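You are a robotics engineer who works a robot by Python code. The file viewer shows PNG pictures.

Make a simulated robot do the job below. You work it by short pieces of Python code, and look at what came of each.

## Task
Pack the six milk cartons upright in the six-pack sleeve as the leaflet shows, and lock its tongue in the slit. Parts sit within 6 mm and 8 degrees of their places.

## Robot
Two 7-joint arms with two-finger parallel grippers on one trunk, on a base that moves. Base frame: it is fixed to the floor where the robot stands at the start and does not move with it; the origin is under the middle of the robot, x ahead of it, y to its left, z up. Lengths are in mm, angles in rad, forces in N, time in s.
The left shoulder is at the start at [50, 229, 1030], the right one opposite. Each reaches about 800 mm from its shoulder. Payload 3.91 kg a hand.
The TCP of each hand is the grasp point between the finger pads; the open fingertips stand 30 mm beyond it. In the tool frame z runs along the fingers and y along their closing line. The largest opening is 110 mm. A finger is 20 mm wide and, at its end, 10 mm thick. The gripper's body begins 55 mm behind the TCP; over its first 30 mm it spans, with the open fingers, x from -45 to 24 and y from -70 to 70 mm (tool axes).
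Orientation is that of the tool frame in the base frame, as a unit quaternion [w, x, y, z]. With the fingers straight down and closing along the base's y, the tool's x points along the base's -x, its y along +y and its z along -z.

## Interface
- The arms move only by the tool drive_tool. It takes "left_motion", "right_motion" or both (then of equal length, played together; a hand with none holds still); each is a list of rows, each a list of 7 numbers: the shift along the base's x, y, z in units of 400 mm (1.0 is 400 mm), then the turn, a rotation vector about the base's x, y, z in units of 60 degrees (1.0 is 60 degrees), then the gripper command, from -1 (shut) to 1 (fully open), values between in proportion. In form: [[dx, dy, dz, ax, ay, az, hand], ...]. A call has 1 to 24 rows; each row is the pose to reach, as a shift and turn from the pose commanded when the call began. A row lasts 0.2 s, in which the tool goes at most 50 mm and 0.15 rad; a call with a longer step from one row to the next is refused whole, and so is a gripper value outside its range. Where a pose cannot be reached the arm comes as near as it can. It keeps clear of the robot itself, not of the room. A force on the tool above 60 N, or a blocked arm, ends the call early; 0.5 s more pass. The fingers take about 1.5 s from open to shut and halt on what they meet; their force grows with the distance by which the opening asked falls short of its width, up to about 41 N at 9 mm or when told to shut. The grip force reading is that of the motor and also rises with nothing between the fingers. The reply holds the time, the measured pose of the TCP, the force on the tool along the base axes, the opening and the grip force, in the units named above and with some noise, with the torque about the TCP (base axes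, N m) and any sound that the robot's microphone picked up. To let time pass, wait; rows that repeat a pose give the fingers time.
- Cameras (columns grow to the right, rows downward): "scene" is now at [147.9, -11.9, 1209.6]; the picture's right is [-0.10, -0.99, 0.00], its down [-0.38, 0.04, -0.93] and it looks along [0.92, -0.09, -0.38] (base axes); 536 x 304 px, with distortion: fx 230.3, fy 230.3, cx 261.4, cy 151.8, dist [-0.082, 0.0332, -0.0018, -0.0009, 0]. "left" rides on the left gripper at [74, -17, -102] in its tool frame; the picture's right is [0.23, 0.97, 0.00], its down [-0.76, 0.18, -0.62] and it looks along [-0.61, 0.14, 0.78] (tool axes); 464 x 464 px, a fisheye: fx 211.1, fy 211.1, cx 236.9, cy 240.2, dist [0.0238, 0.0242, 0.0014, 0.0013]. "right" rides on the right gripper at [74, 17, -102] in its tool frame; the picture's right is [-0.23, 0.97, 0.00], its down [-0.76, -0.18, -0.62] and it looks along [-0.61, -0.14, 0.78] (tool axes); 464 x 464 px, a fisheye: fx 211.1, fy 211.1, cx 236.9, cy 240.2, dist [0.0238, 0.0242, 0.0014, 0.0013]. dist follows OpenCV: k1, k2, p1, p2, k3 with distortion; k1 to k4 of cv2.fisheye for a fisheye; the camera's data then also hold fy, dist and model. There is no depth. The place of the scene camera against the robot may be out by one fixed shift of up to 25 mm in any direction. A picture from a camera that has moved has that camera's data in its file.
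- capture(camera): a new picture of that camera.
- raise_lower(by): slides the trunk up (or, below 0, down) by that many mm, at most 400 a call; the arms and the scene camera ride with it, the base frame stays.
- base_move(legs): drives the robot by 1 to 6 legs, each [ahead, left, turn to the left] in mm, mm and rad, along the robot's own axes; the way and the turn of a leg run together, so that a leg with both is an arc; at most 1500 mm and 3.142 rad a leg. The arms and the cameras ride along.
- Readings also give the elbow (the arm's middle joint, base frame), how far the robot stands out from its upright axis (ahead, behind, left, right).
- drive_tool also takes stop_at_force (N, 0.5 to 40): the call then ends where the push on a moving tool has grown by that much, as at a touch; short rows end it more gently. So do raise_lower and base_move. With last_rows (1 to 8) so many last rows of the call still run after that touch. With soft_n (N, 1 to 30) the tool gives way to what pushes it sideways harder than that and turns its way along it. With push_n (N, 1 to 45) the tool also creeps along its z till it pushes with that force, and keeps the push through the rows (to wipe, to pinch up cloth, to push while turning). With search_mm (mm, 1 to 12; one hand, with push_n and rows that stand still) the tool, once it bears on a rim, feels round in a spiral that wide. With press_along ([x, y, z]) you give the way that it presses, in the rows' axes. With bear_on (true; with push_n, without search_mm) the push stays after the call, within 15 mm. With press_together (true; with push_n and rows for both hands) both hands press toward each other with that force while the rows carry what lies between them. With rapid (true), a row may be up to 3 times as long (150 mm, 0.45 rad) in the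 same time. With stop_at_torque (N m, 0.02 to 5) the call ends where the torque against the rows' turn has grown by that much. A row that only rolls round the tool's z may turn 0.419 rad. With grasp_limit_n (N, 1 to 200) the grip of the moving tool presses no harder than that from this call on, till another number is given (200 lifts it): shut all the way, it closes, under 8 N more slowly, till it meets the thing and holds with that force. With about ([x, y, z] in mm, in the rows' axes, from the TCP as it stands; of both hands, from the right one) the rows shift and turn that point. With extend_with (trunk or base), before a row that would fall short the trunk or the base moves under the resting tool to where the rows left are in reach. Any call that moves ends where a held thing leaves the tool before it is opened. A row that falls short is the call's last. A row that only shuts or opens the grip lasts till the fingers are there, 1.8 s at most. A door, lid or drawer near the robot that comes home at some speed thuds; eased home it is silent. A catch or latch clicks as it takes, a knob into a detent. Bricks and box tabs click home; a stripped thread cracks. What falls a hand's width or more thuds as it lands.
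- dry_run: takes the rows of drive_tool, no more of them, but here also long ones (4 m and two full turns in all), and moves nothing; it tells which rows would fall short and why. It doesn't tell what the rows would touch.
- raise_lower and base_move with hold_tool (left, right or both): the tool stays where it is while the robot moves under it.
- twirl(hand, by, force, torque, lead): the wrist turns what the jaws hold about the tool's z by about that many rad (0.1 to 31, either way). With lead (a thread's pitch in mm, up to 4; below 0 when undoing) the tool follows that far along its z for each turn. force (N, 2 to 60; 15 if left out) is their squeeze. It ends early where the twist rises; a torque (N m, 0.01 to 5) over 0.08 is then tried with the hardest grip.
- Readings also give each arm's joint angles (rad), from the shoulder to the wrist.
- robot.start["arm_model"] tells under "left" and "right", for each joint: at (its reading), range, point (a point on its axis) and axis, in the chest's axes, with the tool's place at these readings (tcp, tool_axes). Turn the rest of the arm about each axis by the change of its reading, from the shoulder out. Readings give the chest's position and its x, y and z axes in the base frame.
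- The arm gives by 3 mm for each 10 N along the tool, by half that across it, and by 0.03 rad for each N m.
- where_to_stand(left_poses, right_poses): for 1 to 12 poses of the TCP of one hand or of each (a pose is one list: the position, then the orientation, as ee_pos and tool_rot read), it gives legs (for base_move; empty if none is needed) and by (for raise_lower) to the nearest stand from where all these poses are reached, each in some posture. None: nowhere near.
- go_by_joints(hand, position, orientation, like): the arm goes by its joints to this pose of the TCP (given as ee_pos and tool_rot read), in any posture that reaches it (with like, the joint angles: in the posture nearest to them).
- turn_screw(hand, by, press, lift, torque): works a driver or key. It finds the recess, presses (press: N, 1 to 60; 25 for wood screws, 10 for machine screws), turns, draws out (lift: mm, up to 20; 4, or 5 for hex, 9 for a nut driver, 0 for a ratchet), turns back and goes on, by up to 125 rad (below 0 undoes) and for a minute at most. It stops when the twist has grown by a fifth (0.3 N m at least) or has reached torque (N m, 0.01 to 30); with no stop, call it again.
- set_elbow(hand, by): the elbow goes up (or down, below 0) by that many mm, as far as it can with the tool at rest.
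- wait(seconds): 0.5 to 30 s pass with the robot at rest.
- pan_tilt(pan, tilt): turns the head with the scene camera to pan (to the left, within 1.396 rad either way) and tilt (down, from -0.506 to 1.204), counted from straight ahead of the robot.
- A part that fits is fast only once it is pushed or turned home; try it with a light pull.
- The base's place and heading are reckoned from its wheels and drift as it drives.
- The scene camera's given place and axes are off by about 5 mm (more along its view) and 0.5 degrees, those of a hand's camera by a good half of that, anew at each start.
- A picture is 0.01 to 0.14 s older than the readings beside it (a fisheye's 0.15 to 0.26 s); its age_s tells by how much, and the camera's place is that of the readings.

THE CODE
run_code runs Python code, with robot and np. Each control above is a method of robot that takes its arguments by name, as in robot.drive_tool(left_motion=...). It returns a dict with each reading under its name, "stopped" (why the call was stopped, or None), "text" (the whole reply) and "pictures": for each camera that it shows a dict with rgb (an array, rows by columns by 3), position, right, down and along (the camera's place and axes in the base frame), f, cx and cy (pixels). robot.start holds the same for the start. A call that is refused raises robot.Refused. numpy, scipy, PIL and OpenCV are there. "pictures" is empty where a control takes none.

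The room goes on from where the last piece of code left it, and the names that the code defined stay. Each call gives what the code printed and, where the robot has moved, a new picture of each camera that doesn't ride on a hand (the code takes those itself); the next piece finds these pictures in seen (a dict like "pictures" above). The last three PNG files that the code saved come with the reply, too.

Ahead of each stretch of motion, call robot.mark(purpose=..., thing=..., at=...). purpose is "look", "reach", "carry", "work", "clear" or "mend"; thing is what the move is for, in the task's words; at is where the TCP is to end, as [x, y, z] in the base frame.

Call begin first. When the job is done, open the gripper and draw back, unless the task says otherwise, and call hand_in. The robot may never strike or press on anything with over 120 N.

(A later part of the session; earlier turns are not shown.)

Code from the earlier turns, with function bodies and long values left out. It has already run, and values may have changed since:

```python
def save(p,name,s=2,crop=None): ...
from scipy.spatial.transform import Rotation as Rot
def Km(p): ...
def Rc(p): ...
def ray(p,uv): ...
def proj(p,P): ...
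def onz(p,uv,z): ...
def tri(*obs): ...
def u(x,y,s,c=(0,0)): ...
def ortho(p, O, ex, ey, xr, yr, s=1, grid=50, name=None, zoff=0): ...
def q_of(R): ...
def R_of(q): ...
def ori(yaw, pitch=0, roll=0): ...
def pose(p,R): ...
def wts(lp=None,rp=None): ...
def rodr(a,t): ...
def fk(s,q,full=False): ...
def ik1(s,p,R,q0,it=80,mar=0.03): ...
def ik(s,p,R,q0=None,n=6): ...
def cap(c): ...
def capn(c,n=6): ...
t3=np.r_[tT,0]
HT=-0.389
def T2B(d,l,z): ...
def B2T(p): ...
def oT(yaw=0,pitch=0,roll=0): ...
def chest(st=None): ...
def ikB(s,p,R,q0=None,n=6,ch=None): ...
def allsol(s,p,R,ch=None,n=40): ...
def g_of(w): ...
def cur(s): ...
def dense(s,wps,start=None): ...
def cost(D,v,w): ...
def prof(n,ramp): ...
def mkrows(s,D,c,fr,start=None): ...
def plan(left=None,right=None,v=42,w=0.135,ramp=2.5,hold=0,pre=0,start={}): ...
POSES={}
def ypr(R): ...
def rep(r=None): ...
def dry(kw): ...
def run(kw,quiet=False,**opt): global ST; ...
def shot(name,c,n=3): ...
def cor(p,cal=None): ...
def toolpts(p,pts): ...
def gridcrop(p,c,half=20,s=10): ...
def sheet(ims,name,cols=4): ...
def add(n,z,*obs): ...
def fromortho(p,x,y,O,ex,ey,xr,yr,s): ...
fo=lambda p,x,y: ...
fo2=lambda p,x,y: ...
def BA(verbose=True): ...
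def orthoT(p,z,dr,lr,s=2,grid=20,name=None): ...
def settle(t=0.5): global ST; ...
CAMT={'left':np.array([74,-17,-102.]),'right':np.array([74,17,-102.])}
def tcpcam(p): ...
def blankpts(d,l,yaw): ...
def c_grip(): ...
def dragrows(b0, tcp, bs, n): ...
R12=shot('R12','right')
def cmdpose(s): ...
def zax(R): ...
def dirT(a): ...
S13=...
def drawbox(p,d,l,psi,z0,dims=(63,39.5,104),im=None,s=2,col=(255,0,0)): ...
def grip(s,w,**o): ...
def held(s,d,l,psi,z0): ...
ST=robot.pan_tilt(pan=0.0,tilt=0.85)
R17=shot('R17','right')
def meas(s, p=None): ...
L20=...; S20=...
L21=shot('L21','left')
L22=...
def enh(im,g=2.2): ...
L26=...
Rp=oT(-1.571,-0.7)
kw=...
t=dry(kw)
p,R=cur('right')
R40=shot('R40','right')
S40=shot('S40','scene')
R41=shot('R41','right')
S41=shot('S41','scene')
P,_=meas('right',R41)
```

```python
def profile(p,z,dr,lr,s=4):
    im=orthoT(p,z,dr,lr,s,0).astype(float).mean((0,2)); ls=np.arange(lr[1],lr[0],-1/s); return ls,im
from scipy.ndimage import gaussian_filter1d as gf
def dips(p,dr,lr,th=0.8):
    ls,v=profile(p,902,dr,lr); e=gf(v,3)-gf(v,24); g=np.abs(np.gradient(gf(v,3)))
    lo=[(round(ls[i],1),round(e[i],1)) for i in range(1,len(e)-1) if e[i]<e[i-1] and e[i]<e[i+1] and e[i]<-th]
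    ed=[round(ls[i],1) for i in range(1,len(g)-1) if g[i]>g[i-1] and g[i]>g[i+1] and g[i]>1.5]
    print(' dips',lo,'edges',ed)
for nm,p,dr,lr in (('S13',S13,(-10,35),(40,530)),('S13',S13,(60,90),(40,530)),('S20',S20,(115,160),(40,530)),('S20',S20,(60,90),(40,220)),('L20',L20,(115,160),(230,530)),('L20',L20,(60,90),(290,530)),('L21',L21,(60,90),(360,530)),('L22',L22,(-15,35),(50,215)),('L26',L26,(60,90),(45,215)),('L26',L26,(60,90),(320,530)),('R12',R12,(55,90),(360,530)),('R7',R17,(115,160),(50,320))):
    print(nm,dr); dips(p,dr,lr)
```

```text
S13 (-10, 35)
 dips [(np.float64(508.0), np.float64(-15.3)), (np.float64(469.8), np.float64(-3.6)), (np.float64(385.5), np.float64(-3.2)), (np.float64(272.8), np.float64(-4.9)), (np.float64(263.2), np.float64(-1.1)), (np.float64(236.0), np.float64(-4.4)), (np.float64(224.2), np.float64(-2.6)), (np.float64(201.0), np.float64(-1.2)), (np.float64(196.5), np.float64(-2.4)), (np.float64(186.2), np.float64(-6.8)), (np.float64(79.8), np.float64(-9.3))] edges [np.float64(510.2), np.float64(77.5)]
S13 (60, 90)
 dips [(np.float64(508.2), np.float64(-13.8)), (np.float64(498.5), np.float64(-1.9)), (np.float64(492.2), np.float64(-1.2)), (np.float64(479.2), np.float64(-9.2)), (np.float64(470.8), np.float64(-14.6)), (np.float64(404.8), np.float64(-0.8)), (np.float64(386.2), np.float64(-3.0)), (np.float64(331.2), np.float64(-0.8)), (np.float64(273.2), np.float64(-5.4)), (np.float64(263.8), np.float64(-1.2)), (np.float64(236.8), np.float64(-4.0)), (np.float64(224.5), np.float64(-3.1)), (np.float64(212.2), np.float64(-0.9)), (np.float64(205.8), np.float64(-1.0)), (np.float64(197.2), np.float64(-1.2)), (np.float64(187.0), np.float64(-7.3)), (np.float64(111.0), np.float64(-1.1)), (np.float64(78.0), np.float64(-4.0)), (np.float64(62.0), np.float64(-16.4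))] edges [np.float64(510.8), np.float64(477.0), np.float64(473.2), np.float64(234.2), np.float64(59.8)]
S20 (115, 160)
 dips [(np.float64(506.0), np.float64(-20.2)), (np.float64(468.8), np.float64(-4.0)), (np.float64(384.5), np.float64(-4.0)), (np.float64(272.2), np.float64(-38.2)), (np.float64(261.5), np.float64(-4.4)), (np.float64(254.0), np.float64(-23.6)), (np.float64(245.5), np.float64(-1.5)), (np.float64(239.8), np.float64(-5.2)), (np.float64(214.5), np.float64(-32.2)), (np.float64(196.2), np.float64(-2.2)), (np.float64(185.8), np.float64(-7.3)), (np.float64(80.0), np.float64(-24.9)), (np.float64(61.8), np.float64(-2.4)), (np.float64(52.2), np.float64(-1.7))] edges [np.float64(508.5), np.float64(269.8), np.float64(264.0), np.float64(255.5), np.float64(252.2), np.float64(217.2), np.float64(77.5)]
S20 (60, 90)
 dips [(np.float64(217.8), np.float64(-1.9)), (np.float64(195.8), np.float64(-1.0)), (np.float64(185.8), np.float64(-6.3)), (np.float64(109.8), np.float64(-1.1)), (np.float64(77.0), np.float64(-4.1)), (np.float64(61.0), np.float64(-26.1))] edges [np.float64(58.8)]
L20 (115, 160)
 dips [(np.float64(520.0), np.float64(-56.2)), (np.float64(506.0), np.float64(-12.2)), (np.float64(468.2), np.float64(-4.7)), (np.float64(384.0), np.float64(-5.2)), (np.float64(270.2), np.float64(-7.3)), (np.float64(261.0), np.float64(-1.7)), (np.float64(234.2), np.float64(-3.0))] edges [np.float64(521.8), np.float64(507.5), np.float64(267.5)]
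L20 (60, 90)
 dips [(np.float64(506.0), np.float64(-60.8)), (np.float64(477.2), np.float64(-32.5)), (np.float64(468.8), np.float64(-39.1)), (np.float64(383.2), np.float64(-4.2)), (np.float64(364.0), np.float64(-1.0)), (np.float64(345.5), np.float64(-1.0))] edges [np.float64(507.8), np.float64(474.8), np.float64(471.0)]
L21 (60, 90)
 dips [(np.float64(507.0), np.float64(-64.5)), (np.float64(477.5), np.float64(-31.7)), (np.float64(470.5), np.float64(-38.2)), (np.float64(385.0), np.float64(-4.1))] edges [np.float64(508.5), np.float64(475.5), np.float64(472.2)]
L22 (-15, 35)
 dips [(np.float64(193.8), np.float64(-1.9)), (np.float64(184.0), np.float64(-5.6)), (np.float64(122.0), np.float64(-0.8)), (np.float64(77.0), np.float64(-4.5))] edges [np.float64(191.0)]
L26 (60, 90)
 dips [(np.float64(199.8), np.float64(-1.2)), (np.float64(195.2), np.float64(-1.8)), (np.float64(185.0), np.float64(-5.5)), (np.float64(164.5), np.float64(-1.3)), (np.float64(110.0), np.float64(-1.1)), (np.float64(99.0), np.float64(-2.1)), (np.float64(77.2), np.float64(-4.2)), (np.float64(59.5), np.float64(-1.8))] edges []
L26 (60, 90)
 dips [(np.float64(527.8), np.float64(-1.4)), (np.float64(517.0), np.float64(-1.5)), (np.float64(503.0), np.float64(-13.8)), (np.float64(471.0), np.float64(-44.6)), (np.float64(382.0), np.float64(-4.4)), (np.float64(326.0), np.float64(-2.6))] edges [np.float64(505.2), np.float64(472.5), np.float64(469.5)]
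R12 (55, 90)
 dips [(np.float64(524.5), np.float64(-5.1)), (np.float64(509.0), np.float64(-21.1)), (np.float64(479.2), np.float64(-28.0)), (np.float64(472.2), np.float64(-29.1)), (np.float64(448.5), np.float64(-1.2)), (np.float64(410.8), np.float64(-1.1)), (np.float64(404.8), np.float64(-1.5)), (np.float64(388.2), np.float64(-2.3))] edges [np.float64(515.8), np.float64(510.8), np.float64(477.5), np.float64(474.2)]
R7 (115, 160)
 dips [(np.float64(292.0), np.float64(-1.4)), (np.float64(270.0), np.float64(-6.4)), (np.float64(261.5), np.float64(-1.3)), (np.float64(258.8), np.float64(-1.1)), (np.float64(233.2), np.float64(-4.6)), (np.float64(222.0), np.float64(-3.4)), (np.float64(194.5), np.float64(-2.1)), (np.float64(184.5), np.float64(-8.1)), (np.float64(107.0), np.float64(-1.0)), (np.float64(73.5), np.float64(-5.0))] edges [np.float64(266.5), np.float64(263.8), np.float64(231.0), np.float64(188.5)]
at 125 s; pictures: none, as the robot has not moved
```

```python
def oH(roll,yaw=0,pitch=np.pi/2): return oT(yaw,pitch,roll)
print('tool x at roll +pi/2:',(Rot.from_euler('z',-HT)*oH(np.pi/2)).as_matrix().round(2)[:,0])
def branch(s,P,R,ch,sg,n=40,k=4):
    a=allsol(s,P,R,ch,n)
    if len(a)==0: print('   none'); return
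    a=a[a[:,0]>-0.3]; a[:,7:]=[B2T(x) for x in a[:,7:]]; a=a[np.argsort(a[:,-1])]; print(a[::max(1,len(a)//k)].round(2))
chB=(T2B(-440,260,1179),Rot.from_euler('z',HT).as_matrix())
for nm,P,r in (('flat',T2B(-35,440,902),np.pi/2),('up',T2B(-35,271,1070),np.pi),('over',T2B(-35,220,1030),1.5*np.pi)):
    print('left',nm); branch('left',P,oH(r),chB,1,50,7)
```

```text
tool x at roll +pi/2: [-0.  1. -0.]
left flat
[[  -0.19    0.64   -0.7     2.15   -1.25   -0.86    0.02 -424.38  663.87  924.48]
 [  -0.16    0.67   -0.75    2.15   -1.24   -0.9     0.03 -415.55  671.01  928.47]
 [   0.2     0.85   -1.18    2.15    2.      1.2    -2.97 -340.02  710.17  966.57]
 [   0.28    0.87   -1.28    2.15    2.02    1.26   -2.94 -324.47  714.11  975.1 ]
 [   0.3     0.87   -1.3     2.15    2.02    1.27   -2.94 -322.41  714.63  976.35]
 [   0.59    0.89   -1.64    2.15   -1.04   -1.44    0.3  -273.59  718.34 1004.66]
 [   0.65    0.89   -1.7     2.15   -1.02   -1.47    0.31 -264.81  717.72 1010.02]
 [   0.67    0.89   -1.72    2.15    2.12    1.48   -2.82 -262.04  717.44 1011.72]
 [   0.69    0.89   -1.74    2.15   -1.01   -1.49    0.33 -258.9   717.07 1013.65]
 [   1.1     0.76   -2.23    2.15   -0.84   -1.75    0.52 -185.75  691.65 1061.72]
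 [   1.11    0.76   -2.24    2.15    2.3     1.75   -2.62 -184.49  690.89 1062.6 ]
 [   1.33    0.57   -2.52    2.15   -0.65   -1.93    0.72 -134.4   647.11 1100.19]
 [   1.33    0.57   -2.53    2.15   -0.65   -1.93    0.72 -134.01  646.63 1100.49]]
left up
[[   0.04   -0.08   -0.91    2.27    2.06    1.11    0.66 -366.58  447.29  871.99]
 [   0.3     0.09   -1.07    2.27   -1.     -1.39   -2.31 -288.67  499.54  885.46]
 [  -0.2    -0.28   -0.8     2.27    2.02    0.83    0.49 -433.8   388.24  888.36]
 [  -0.23   -0.32   -0.79    2.27   -1.12   -0.79   -2.68 -442.93  378.83  893.34]
 [  -0.29   -0.37   -0.77    2.27    2.02    0.72    0.41 -456.94  363.52  902.75]
 [  -0.29   -0.37   -0.77    2.27    2.02    0.72    0.41 -457.06  363.51  902.78]
 [   0.7     0.24   -1.35    2.27   -0.81   -1.73   -2.04 -190.3   543.11  947.19]
 [   1.06    0.27   -1.63    2.27    2.57    1.97    1.39 -124.44  551.47 1030.29]
 [   1.08    0.27   -1.64    2.27   -0.56   -1.97   -1.74 -122.69  551.24 1033.36]
 [   2.15   -0.26   -2.33    2.27   -2.52    1.93    2.74 -134.42  394.84 1328.51]]
left over
[[  -0.04   -0.17   -0.95    2.06    1.86    1.01   -0.73 -389.12  419.36  876.19]
 [   0.46    0.07   -1.29    2.06    2.12    1.53   -0.5  -248.35  491.15  902.46]
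 [  -0.29   -0.37   -0.82    2.06    1.74    0.7    -0.83 -457.09  362.79  903.12]
 [   0.88    0.12   -1.6     2.06    2.41    1.87   -0.22 -151.39  507.21  980.82]
 [   1.01    0.11   -1.7     2.06    2.52    1.95   -0.11 -128.85  504.14 1011.32]
 [   1.96   -0.37   -2.32    2.06   -2.56    1.98    1.08 -122.34  362.81 1273.74]
 [   1.96   -0.37   -2.32    2.06    0.58   -1.97   -2.06 -122.36  362.81 1273.79]]
at 125 s; pictures: none, as the robot has not moved
```

```python
chB=(T2B(-450,250,1179),Rot.from_euler('z',HT).as_matrix())
def follow(s,poses,q0,ch,steps=8,show=True):
    c,A=ch; q=np.array(q0); pp,RR=fk(s,q); p0=c+A@pp; R0=Rot.from_matrix(A@RR)
    for nm,P,R in poses:
        worst=0
        for k in range(1,steps+1):
            a=k/steps; Pk=p0*(1-a)+P*a; Rk=Rot.from_rotvec((R*R0.inv()).as_rotvec()*a)*R0
            q,e=ik1(s,A.T@(Pk-c),A.T@Rk.as_matrix(),q); worst=max(worst,e)
        p0,R0=P,R; pts=fk(s,q,True)[2]
        if show: print('  %-8s'%nm,q.round(2),'err %.3f'%worst,'elbow',B2T(c+A@pts[3]).round(),'wrist',B2T(c+A@pts[5]).round())
    return q
for yaw,pit in ((0,0.9),(0,1.2),(-0.35,1.0),(-0.35,1.3)):
    print('left',yaw,pit); R=oT(yaw,pit)
    follow('left',[('flat',T2B(-35,450,905),R),('45',T2B(0,400,1030),R),('up',T2B(0,285,1095),R),('over',T2B(0,215,1040),R)],ST['left_joint angles'],chB)
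print('right')
follow('right',[('flap',T2B(74,140,1045),oT(-1.571,-0.7)),('flap2',T2B(74,150,1000),oT(-1.571,-0.9)),('scoop',T2B(-15,45,910),oT(-1.571,-0.7)),('scoop2',T2B(-15,100,1000),oT(-1.571,-1.1)),('pinch',T2B(74,80,975),oT(-1.571,-1.57)),('mid',T2B(74,75,985),oT(-1.571,-0.7)),('bent',T2B(74,95,980),oT(-1.571,0.2)),('push',T2B(74,150,995),oT(-1.571,-1.2))],ST['right_joint angles'],chB)
```

```text
left 0 0.9
  flat     [ 1.9   0.62 -2.54  2.35 -2.83  1.26 -0.91] err 0.092 elbow [-150.  651. 1246.] wrist [-171.  431. 1042.]
  45       [ 2.22  0.59 -2.38  2.38 -2.48  1.16 -1.05] err 0.062 elbow [-179.  639. 1328.] wrist [-149.  400. 1148.]
  up       [ 2.28  0.26 -2.09  2.17 -2.07  1.23 -1.09] err 0.000 elbow [-163.  541. 1371.] wrist [-149.  285. 1213.]
  over     [ 2.13 -0.01 -2.09  1.99 -2.12  1.28 -0.96] err 0.001 elbow [-132.  458. 1334.] wrist [-149.  215. 1158.]
left 0 1.2
  flat     [ 1.8   0.31 -2.54  2.33 -2.83  1.68 -0.63] err 0.247 elbow [-105.  562. 1232.] wrist [-200.  378. 1014.]
  45       [ 2.17  0.4  -2.54  2.43 -2.83  1.44 -0.7 ] err 0.219 elbow [-152.  590. 1330.] wrist [-177.  396. 1102.]
  up       [ 2.24  0.15 -2.18  2.26 -2.41  1.46 -0.81] err 0.000 elbow [-151.  510. 1362.] wrist [-177.  285. 1164.]
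  over     [ 2.06 -0.11 -2.17  2.04 -2.41  1.54 -0.75] err 0.001 elbow [-125.  428. 1314.] wrist [-177.  215. 1109.]
left -0.35 1.0
  flat     [-0.19  0.68 -0.24  2.34 -2.83  0.91 -2.79] err 0.001 elbow [-426.  669.  935.] wrist [-185.  505. 1008.]
  45       [ 0.35  0.52 -0.37  2.41 -2.74  1.47 -2.72] err 0.000 elbow [-289.  627.  929.] wrist [-150.  455. 1133.]
  up       [ 0.84  0.3  -0.79  2.3  -2.83  1.76 -2.4 ] err 0.001 elbow [-166.  556.  989.] wrist [-150.  340. 1198.]
  over     [ 1.15  0.32 -1.33  2.14 -2.83  1.57 -1.92] err 0.000 elbow [-124.  558. 1061.] wrist [-150.  270. 1143.]
left -0.35 1.3
  flat     [-0.37  0.55 -0.13  2.25 -2.83  0.45 -2.97] err 0.028 elbow [-478.  640.  925.] wrist [-204.  521.  958.]
  45       [ 0.04  0.37 -0.19  2.43 -2.83  1.05 -2.97] err 0.031 elbow [-368.  587.  890.] wrist [-169.  472. 1083.]
  up       [ 2.36  0.2  -2.4   2.37 -2.83  1.2  -0.69] err 0.192 elbow [-175.  528. 1387.] wrist [-174.  340. 1153.]
  over     [ 2.34 -0.28 -2.5   2.18 -2.77  1.24 -0.32] err 0.029 elbow [-178.  381. 1373.] wrist [-172.  278. 1091.]
right
  flap     [ 1.75  0.73 -1.8   1.5  -0.85  1.03 -1.01] err 0.000 elbow [-159. -171. 1217.] wrist [  74.   18. 1190.]
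  flap2    [ 1.54  0.76 -1.71  1.48 -0.74  0.91 -1.22] err 0.001 elbow [-162. -178. 1168.] wrist [  74.    1. 1118.]
  scoop    [ 1.51  1.09 -1.89  1.78 -0.97  0.85 -1.24] err 0.000 elbow [-240. -245. 1163.] wrist [ -15.  -77. 1055.]
  scoop2   [ 1.42  1.11 -1.68  1.82 -0.57  0.83 -1.44] err 0.000 elbow [-247. -248. 1154.] wrist [ -15.  -69. 1086.]
  pinch    [ 1.1   0.82 -1.45  1.16 -0.09  1.23 -1.93] err 0.000 elbow [-197. -191. 1078.] wrist [  74. -110.  975.]
  mid      [ 1.67  0.84 -1.88  1.46 -0.8   1.02 -1.24] err 0.000 elbow [-179. -197. 1195.] wrist [  74.  -47. 1130.]
  bent     [ 1.96  0.34 -2.22  1.43 -1.23  1.31 -0.66] err 0.000 elbow [-120.  -67. 1280.] wrist [  74.  133. 1166.]
  push     [ 1.33  0.79 -1.57  1.41 -0.46  0.91 -1.53] err 0.000 elbow [-175. -185. 1124.] wrist [  74.  -27. 1064.]
at 125 s; pictures: none, as the robot has not moved
```

```python
p,R=cur('right')
robot.mark(purpose='clear',thing='milk cartons',at=list(T2B(74,95,985)))
run(plan(right=[(p-22*t3+[0,0,6],R,110),(T2B(74,95,985),oT(-1.571,-0.95),100)],v=22,w=0.1),quiet=True)
robot.mark(purpose='reach',thing='six-pack sleeve',at=list(T2B(-75,470,884)))
ST=robot.base_move(legs=[[-160,-28,0]],hold_tool='right'); rep(); print(ST['robot x, y, heading'],B2T([*ST['robot x, y, heading'][:2],0]))
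ch=chest(); Rl=oT(0,1.5,np.pi)
branch('left',T2B(-110,480,1000),Rl,ch,1,50,8)
```

```text
left T [ -50.5  531.9 1075.7] z [ 0.295 -0.037 -0.955] y [ 0.1    0.995 -0.007] F [ 0.1  0.3 -0.3] w 43.9 gf 0.1 q [ 2.08  1.27 -1.86  2.22 -1.56  1.44 -2.29] elb [-300.  767. 1230.]
right T [ 72.4  97.9 984.6] z [ 0.005  0.815 -0.579] y [ 1.    -0.006  0.001] F [ 0.1 -0.5  0.5] w 99.5 gf 0.1 q [ 1.51  0.86 -1.76  1.43 -0.59  0.96 -1.43] elb [-181. -200. 1165.]
t 130.8 chest [73.9, 239.3, 1182.9]
[72.3, 240.5, -0.389] [-451.314  249.953    0.   ]
   none
at 131 s; pictures: scene
```

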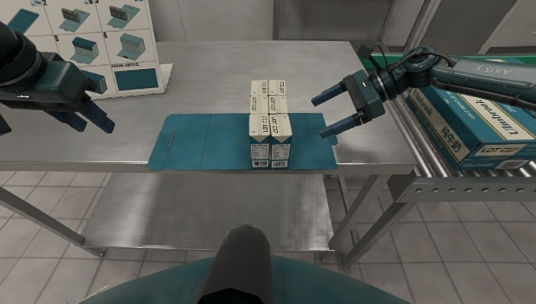

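```python
for P in ((-50,500,980),(-70,473,884),(10,400,1030),(10,285,1080),(10,220,1026)):
    a=allsol('left',T2B(*P),Rl,ch,50); print(P)
    if len(a): a=a[(a[:,5]<0)]; a[:,7:]=[B2T(x) for x in a[:,7:]]; a=a[np.argsort(a[:,2])]; print(a[::max(1,len(a)//5)].round(2))
def jpath(s,q1,n=8):
    q0=np.array(ST[s+'_joint angles']); c,A=chest()
    for a in np.linspace(0,1,n+1):
        p,R,pts,_=fk(s,q0+(q1-q0)*a,True); print(round(a,2),'tip',B2T(c+A@(p+30*R[:,2])).round(),'cam',B2T(c+A@(p+R@CAMT[s])).round(),'wrist',B2T(c+A@pts[5]).round(),'elb',B2T(c+A@pts[3]).round())
```

```text
(-50, 500, 980)
[[   1.56    1.09   -2.53    2.44   -0.76   -1.57   -1.01 -243.38  746.83 1164.99]
 [   1.53    1.11   -2.49    2.44   -0.76   -1.55   -1.03 -249.3   749.82 1160.36]
 [   0.66    1.27   -1.53    2.44   -0.84   -1.29   -1.28 -328.87  768.24 1095.66]
 [  -0.25    1.02   -0.5     2.44   -0.85   -0.95   -1.61 -423.54  736.92 1012.47]
 [  -0.49    0.13    0.04    2.44   -0.04   -0.45   -2.97 -525.33  520.75  902.36]
 [  -0.48   -0.02    0.11    2.44    0.23   -0.47    2.96 -523.46  474.03  898.38]
 [  -0.42   -0.35    0.26    2.44    0.65   -0.62    2.34 -499.41  376.    907.35]]
(-70, 473, 884)
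[[   1.19    0.83   -2.45    2.18   -0.85   -1.76   -0.91 -201.48  698.62 1087.45]
 [   0.03    0.99   -1.08    2.18   -1.17   -1.15   -1.29 -383.31  727.72  998.24]
 [  -0.36    0.76   -0.59    2.18   -1.26   -0.83   -1.44 -463.14  685.06  960.1 ]
 [  -0.61   -0.     -0.01    2.18   -0.18   -0.07   -2.97 -559.43  477.    917.  ]
 [  -0.57   -0.37    0.2     2.18    1.28   -0.36    1.65 -540.45  370.59  928.26]
 [   2.94    2.25    2.35    2.18   -1.22   -0.98   -1.37 -426.35  709.87  977.58]]
(10, 400, 1030)
[[   1.9     0.45   -2.53    2.35   -0.11   -1.77   -0.75 -124.04  602.1  1258.96]
 [   0.32    0.66   -0.85    2.35   -0.61   -1.22   -2.01 -304.59  655.13  945.38]
 [   0.17    0.52   -0.68    2.35   -0.61   -1.11   -2.18 -336.21  621.69  914.43]
 [  -0.2    -0.33   -0.18    2.35   -0.22   -0.67    2.97 -438.23  375.16  892.49]
 [  -0.21   -0.37   -0.16    2.35   -0.18   -0.66    2.9  -439.6   362.87  897.35]
 [  -0.21   -0.37   -0.16    2.35   -0.18   -0.66    2.9  -439.54  362.88  897.34]]
(10, 285, 1080)
[[   2.39   -0.34   -2.54    2.23    0.67   -1.52   -0.23 -190.52  364.04 1383.27]
 [   1.65    0.31   -1.97    2.23    0.02   -1.89   -1.18  -97.93  554.93 1197.63]
 [   0.8     0.34   -1.24    2.23   -0.55   -1.65   -1.99 -179.18  563.41  980.14]
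 [   0.33    0.07   -0.85    2.23   -0.77   -1.31   -2.43 -285.22  483.18  893.7 ]
 [   0.07   -0.22   -0.66    2.23   -0.84   -1.02   -2.72 -362.85  399.36  884.54]
 [   0.01   -0.29   -0.62    2.23   -0.84   -0.95   -2.8  -380.29  377.24  889.67]]
(10, 220, 1026)
[[   1.85   -0.15   -2.28    1.98    0.37   -1.84   -0.71 -102.55  416.36 1253.65]
 [   1.07    0.19   -1.64    1.98   -0.46   -1.8    -1.61 -129.    516.26 1033.35]
 [   0.73    0.16   -1.34    1.98   -0.71   -1.61   -1.9  -189.58  508.37  955.07]
 [  -0.01   -0.29   -0.75    1.98   -1.12   -0.88   -2.46 -387.74  376.54  889.54]
 [  -0.09   -0.37   -0.7     1.98   -1.15   -0.78   -2.52 -408.77  353.76  898.42]
 [  -0.09   -0.37   -0.7     1.98   -1.15   -0.78   -2.52 -408.94  353.77  898.43]]
at 131 s; pictures: none, as the robot has not moved
```

```python
for P in ((-85,474,888),(-75,480,950)):
    q1,e=ikB('left',T2B(*P),Rl,np.array([0.9,1.05,-2.0,2.25,-0.9,-1.5,-1.1]),1); print(P,q1.round(2),e); jpath('left',q1)
S42=shot('S42','scene'); L42=shot('L42','left'); R42=shot('R42','right')
sheet([orthoT(L42,902,(-50,190),(260,560),2.5,20),orthoT(S42,902,(-50,190),(40,560),1.5,20)],'o.png',2); save(R42,'r.png',2)
```

```text
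(-85, 474, 888) [ 0.83  1.02 -2.05  2.22 -1.03 -1.58 -1.09] 6.140045551254862e-05
0.0 tip [ -42.  530. 1046.] cam [-153.  525. 1151.] wrist [-107.  538. 1256.] elb [-298.  768. 1231.]
0.12 tip [ -38.  451. 1008.] cam [-145.  476. 1113.] wrist [ -97.  529. 1205.] elb [-283.  765. 1218.]
0.25 tip [-40. 383. 989.] cam [-142.  433. 1091.] wrist [ -96.  521. 1152.] elb [-271.  761. 1201.]
0.38 tip [-39. 336. 986.] cam [-138.  403. 1080.] wrist [-105.  513. 1099.] elb [-261.  757. 1181.]
0.5 tip [-30. 316. 985.] cam [-131.  391. 1072.] wrist [-124.  504. 1049.] elb [-254.  752. 1158.]
0.62 tip [-17. 324. 978.] cam [-123.  398. 1058.] wrist [-151.  497. 1003.] elb [-252.  748. 1134.]
0.75 tip [ -9. 357. 957.] cam [-124.  422. 1034.] wrist [-186.  489.  962.] elb [-254.  743. 1108.]
0.88 tip [-19. 410. 923.] cam [-142.  455. 1002.] wrist [-227.  481.  928.] elb [-260.  737. 1081.]
1.0 tip [-55. 474. 886.] cam [-181.  491.  969.] wrist [-274.  474.  902.] elb [-272.  732. 1056.]
(-75, 480, 950) [ 0.95  1.14 -2.01  2.4  -0.93 -1.52 -1.19] 6.385734325254464e-05
0.0 tip [ -42.  530. 1046.] cam [-153.  525. 1151.] wrist [-107.  538. 1256.] elb [-298.  768. 1231.]
0.12 tip [ -45.  449. 1013.] cam [-152.  477. 1117.] wrist [-104.  529. 1209.] elb [-288.  767. 1218.]
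0.25 tip [ -53.  380. 1003.] cam [-156.  435. 1102.] wrist [-108.  521. 1163.] elb [-280.  765. 1203.]
0.38 tip [ -56.  333. 1010.] cam [-156.  405. 1099.] wrist [-120.  513. 1119.] elb [-273.  763. 1186.]
0.5 tip [ -49.  313. 1022.] cam [-151.  393. 1101.] wrist [-138.  506. 1077.] elb [-270.  761. 1168.]
0.62 tip [ -33.  322. 1026.] cam [-142.  400. 1099.] wrist [-163.  499. 1040.] elb [-269.  758. 1149.]
0.75 tip [ -19.  357. 1014.] cam [-137.  425. 1084.] wrist [-193.  492. 1009.] elb [-271.  756. 1129.]
0.88 tip [-20. 413. 985.] cam [-144.  459. 1060.] wrist [-227.  486.  983.] elb [-276.  754. 1110.]
1.0 tip [-45. 480. 948.] cam [-171.  497. 1031.] wrist [-265.  480.  964.] elb [-284.  752. 1090.]
at 131 s; pictures: o.png, r.png
```

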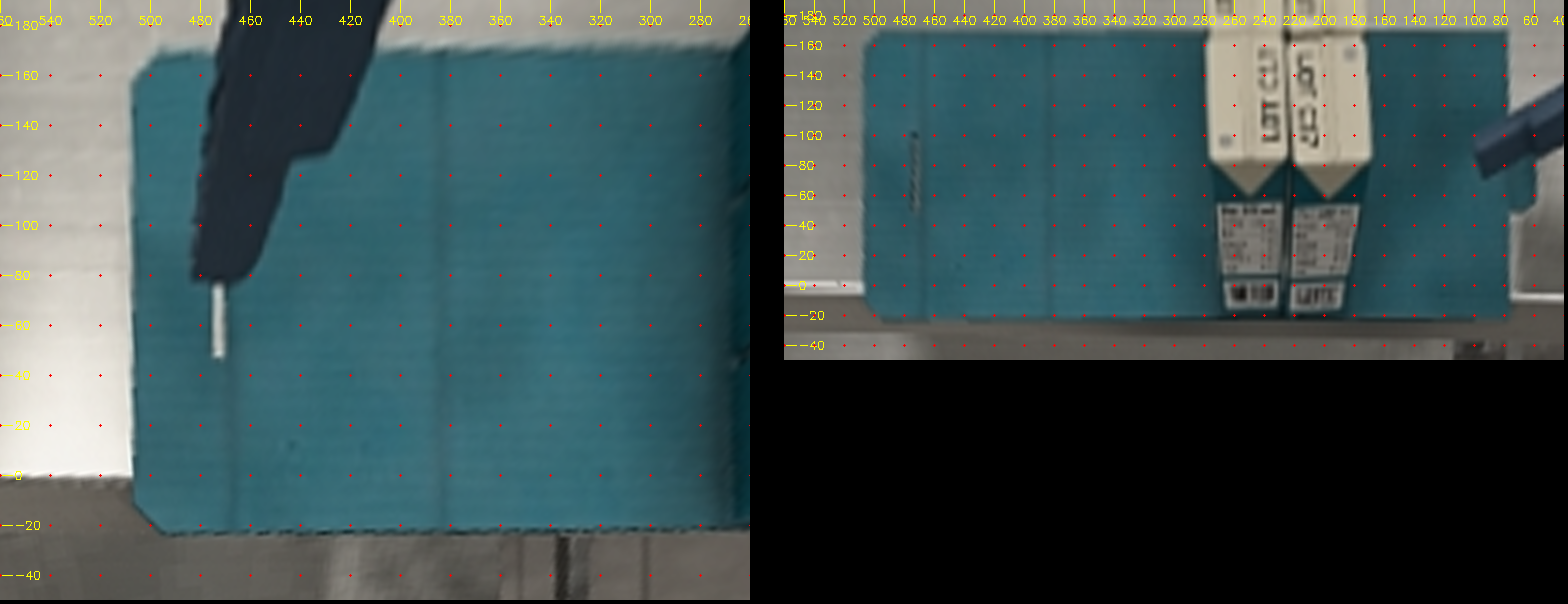

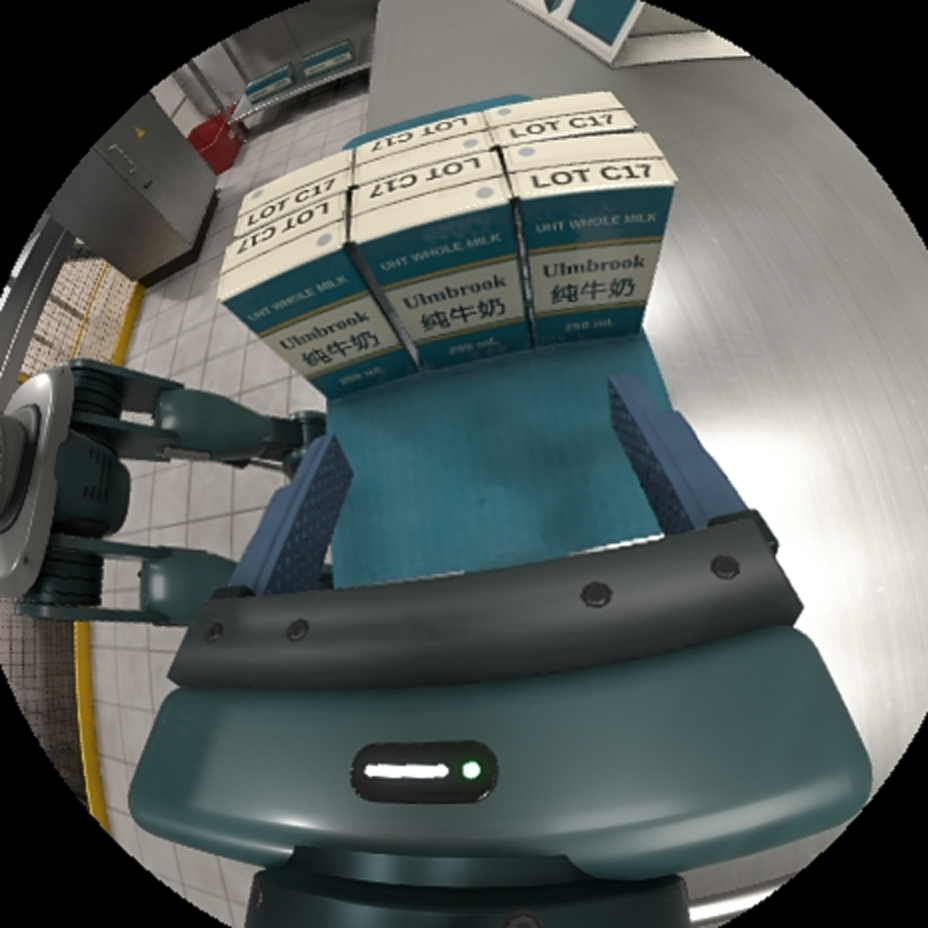

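```python
P=T2B(-88,478,945); q1,e=ikB('left',P,Rl,np.array([0.95,1.14,-2.0,2.4,-0.93,-1.52,-1.19]),1); print(q1.round(2),e)
robot.mark(purpose='reach',thing='six-pack sleeve',at=list(T2B(-36,470,885)))
ST=robot.go_by_joints(hand='left',position=[float(v) for v in P],orientation=[float(v) for v in q_of(Rl)],like=[float(v) for v in q1]); rep()
kw=plan(left=[(T2B(-82,472,900),Rl,8),(T2B(-66,470,885),Rl,0)],v=18); t=dry(kw)
if 'every row is in reach' in t and ST['left_joint angles'][5]<0:
    run(kw); settle(); L43=shot('L43','left'); P,_=meas('left',L43); print(B2T(P),ST['left_width'],ST['left_contact_force'])
    save(L43,'l.png',2); orthoT(L43,901.5,(-70,100),(360,560),4,10,'o.png')
```

```text
[ 0.91  1.13 -2.03  2.41 -0.98 -1.55 -1.19] 1.790002303580287e-05
left T [-87.6 478.5 943.5] z [ 0.998 -0.001 -0.068] y [-0.001 -1.    -0.004] F [-0.7 -0.7 -0.2] w 43.9 gf 0.1 q [ 0.83  1.14 -1.94  2.41 -1.   -1.52 -1.21] elb [-295.  753. 1078.]
right T [ 72.5  97.9 984.3] z [ 0.006  0.817 -0.577] y [ 1.    -0.007 -0.   ] F [ 0.1  0.1 -0.3] w 99.5 gf 0.0 q [ 1.51  0.85 -1.76  1.43 -0.59  0.96 -1.43] elb [-184. -201. 1169.]
t 135.1 chest [74.0, 239.7, 1183.7]
dry 6 rows: every row is in reach
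left T [-65.5 469.9 886.9] z [ 0.997  0.001 -0.072] y [ 0.002 -1.     0.003] F [ 0.7 -0.6 -0.5] w 11.9 gf 0.0 q [ 0.8   1.   -1.95  2.18 -1.   -1.52 -1.11] elb [-273.  731. 1051.]
right T [ 72.5  97.9 984.5] z [ 0.003  0.818 -0.576] y [ 1.    -0.004 -0.   ] F [-0.6  0.9  0.2] w 99.5 gf 0.0 q [ 1.51  0.86 -1.76  1.43 -0.59  0.96 -1.43] elb [-184. -201. 1169.]
>> left joints allow a turn about the tool's z of: [2.094, -4.189]
t 136.8 chest [73.9, 238.9, 1183.0]
[-65.627 470.244 886.98 ] 0.1 [0.6, 0.0, -0.4]
at 137 s; pictures: scene, l.png, o.png
```

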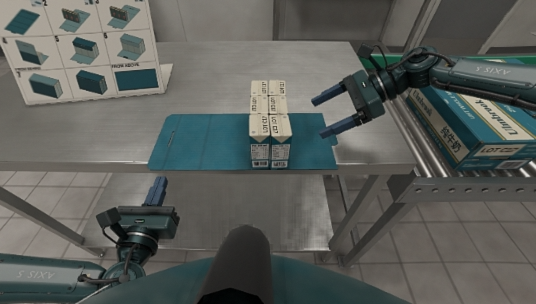

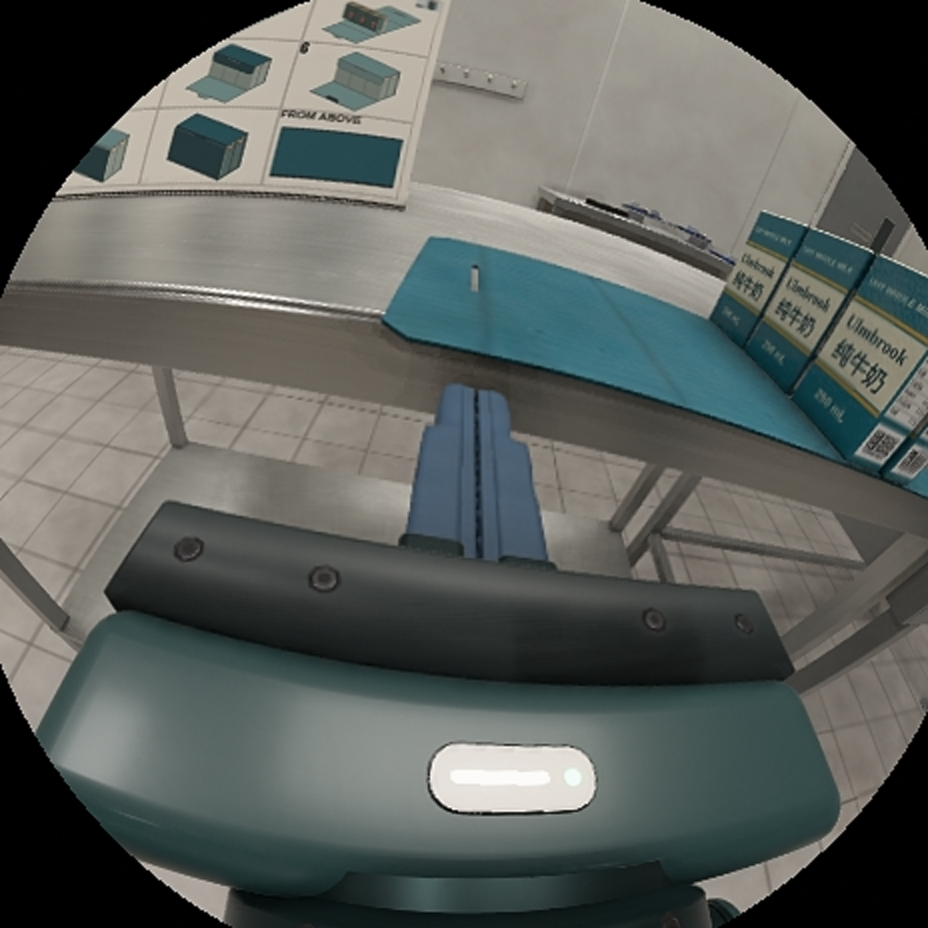

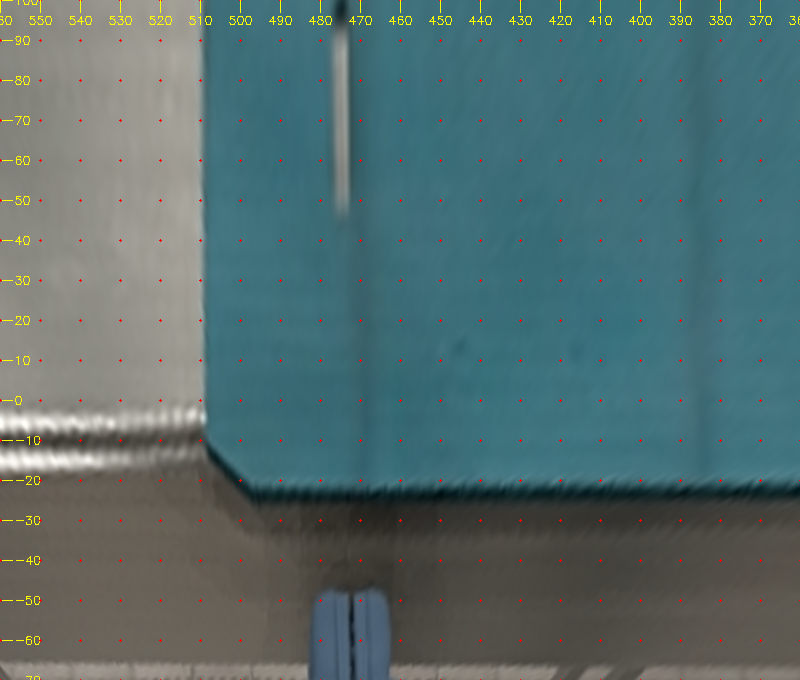

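```python
H1=np.array([271.,901.3]); LB=113.5; LT=84.3
def e2(a): return np.array([np.cos(a),np.sin(a)])
def n2(a): return np.array([-np.sin(a),np.cos(a)])
def ph1(a,S=186,w=14):
    ur=H1+S*e2(a)-0.75*n2(a); return ur+[w,-10]
wps=[(T2B(-42,467,886),Rl,0),(T2B(-39,467,895),Rl,0)]
for deg,d,w in ((7,-38,10),(15,-20,10),(25,2,13),(35,10,14),(48,10,14),(60,10,14),(72,10,14),(82,10,14),(90,10,14)):
    c=ph1(np.radians(deg),186,w); wps.append((T2B(d,c[0],c[1]),Rl,0))
kw=plan(left=wps,v=18,ramp=2); t=dry(kw)
print([tuple(B2T(a[0]).round()) for a in POSES['left'][:8]])
if 'every row is in reach' in t:
    robot.mark(purpose='work',thing='back wall of the sleeve',at=list(wps[-1][0]))
    run(kw); settle(1.5); print(ST['left_contact_force'],ST['left_torque'])
    L44=shot('L44','left'); S44=shot('S44','scene'); R44=shot('R44','right'); save(L44,'l.png',2); save(S44,'s.png',5,(170,0,350,190)); save(R44,'r.png',2)
```

```text
dry 20 rows: every row is in reach
[(np.float64(-58.0), np.float64(469.0), np.float64(886.0)), (np.float64(-42.0), np.float64(467.0), np.float64(886.0)), (np.float64(-39.0), np.float64(467.0), np.float64(903.0)), (np.float64(-35.0), np.float64(465.0), np.float64(920.0)), (np.float64(-24.0), np.float64(462.0), np.float64(934.0)), (np.float64(-13.0), np.float64(459.0), np.float64(948.0)), (np.float64(-2.0), np.float64(455.0), np.float64(961.0)), (np.float64(5.0), np.float64(450.0), np.float64(977.0))]
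left T [   7.3  286.8 1075.8] z [ 0.997  0.003 -0.074] y [ 0.003 -1.    -0.001] F [-3.3  0.9 -2.9] w 0.1 gf 0.1 q [ 1.2   0.4  -1.6   2.23 -0.32 -1.83 -1.63] elb [-125.  580. 1075.]
right T [ 72.4  98.  984.6] z [ 0.003  0.818 -0.576] y [ 1.    -0.004 -0.   ] F [ 0.4 -0.3  0.4] w 99.5 gf 0.0 q [ 1.51  0.85 -1.76  1.43 -0.59  0.96 -1.43] elb [-183. -201. 1168.]
>> left joints allow a turn about the tool's z of: [2.793, -3.665]
t 141.6 chest [73.9, 239.0, 1183.4]
[-1.2, 3.0, -1.5] [0.01, -0.03, 0.0]
at 143 s; pictures: scene, l.png, s.png, r.png
```

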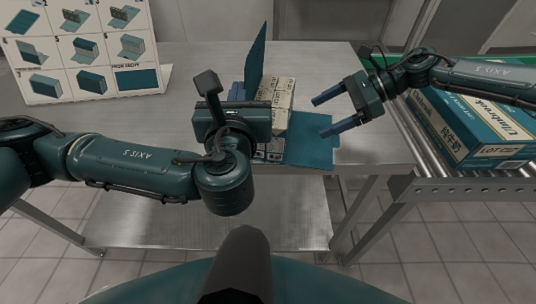

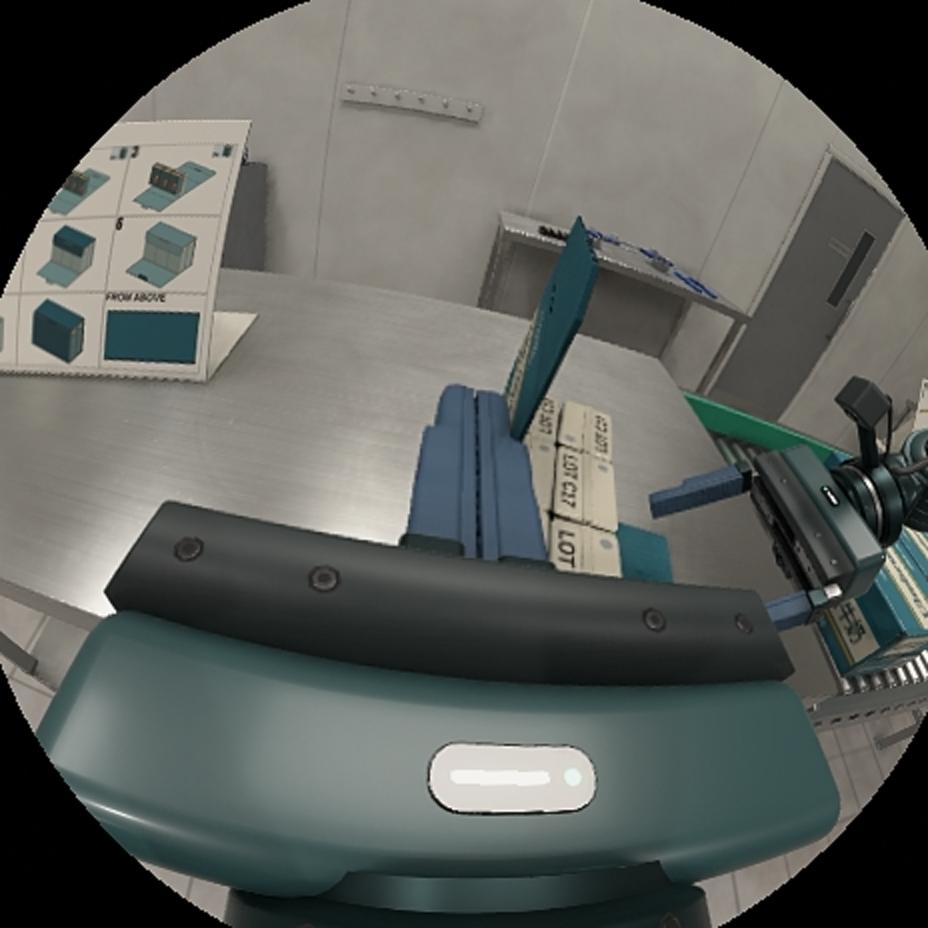

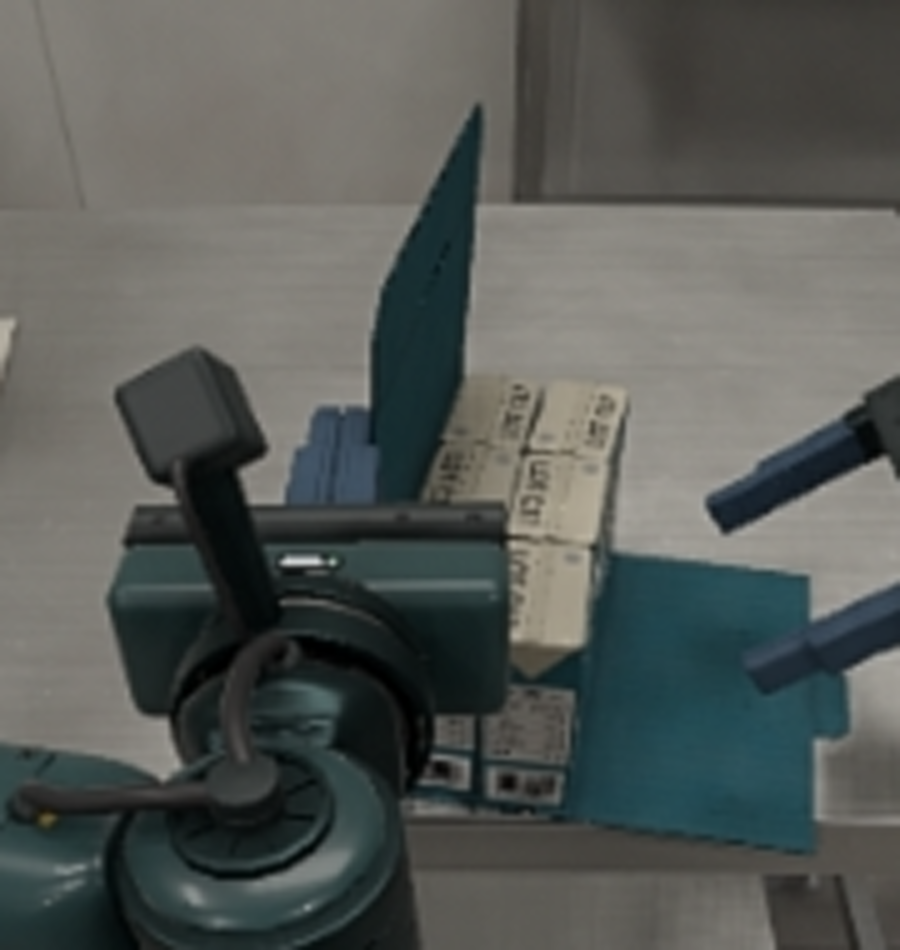

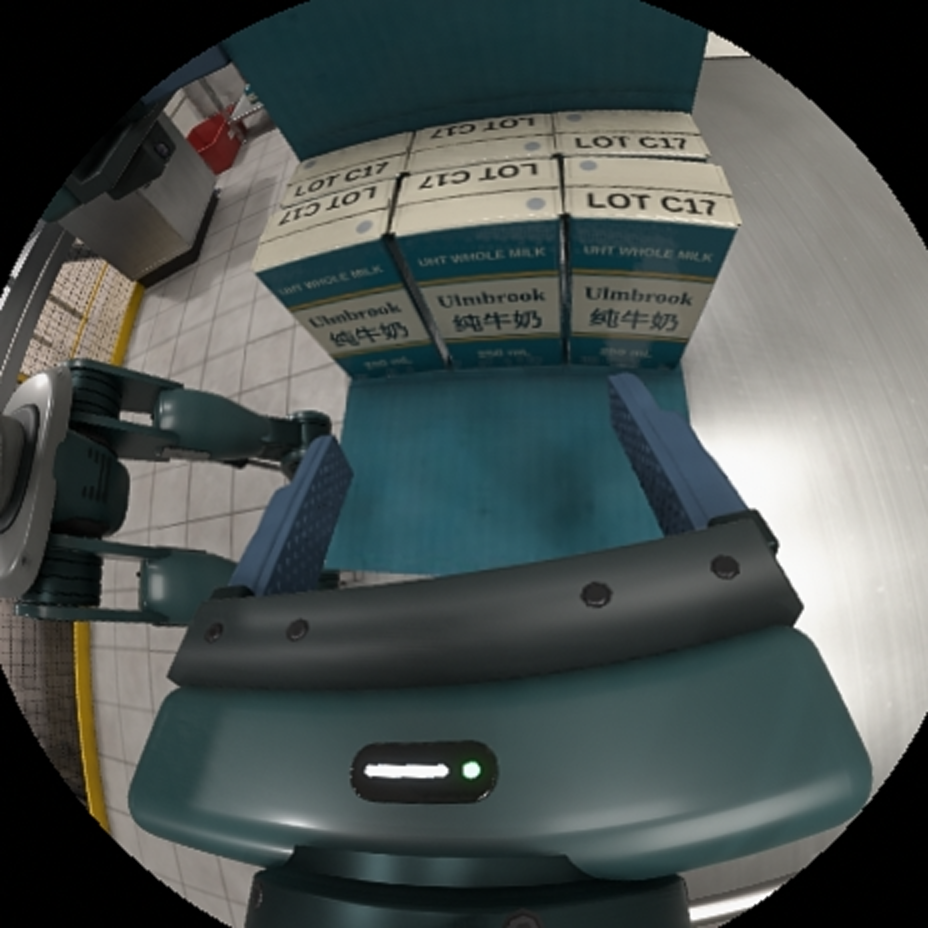

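```python
sheet([orthoT(R44,902,(-60,210),(30,300),3,20),orthoT(R44,1005.5,(-60,210),(130,330),3,20)],'o.png',2)
sheet([orthoT(S44,902,(-60,210),(30,300),3,20),orthoT(S44,1005.5,(-60,210),(130,330),3,20)],'o2.png',2)
save(L44,'l.png',7,(215,95,345,295))
```

```text
at 143 s; pictures: o.png, o2.png, l.png
```

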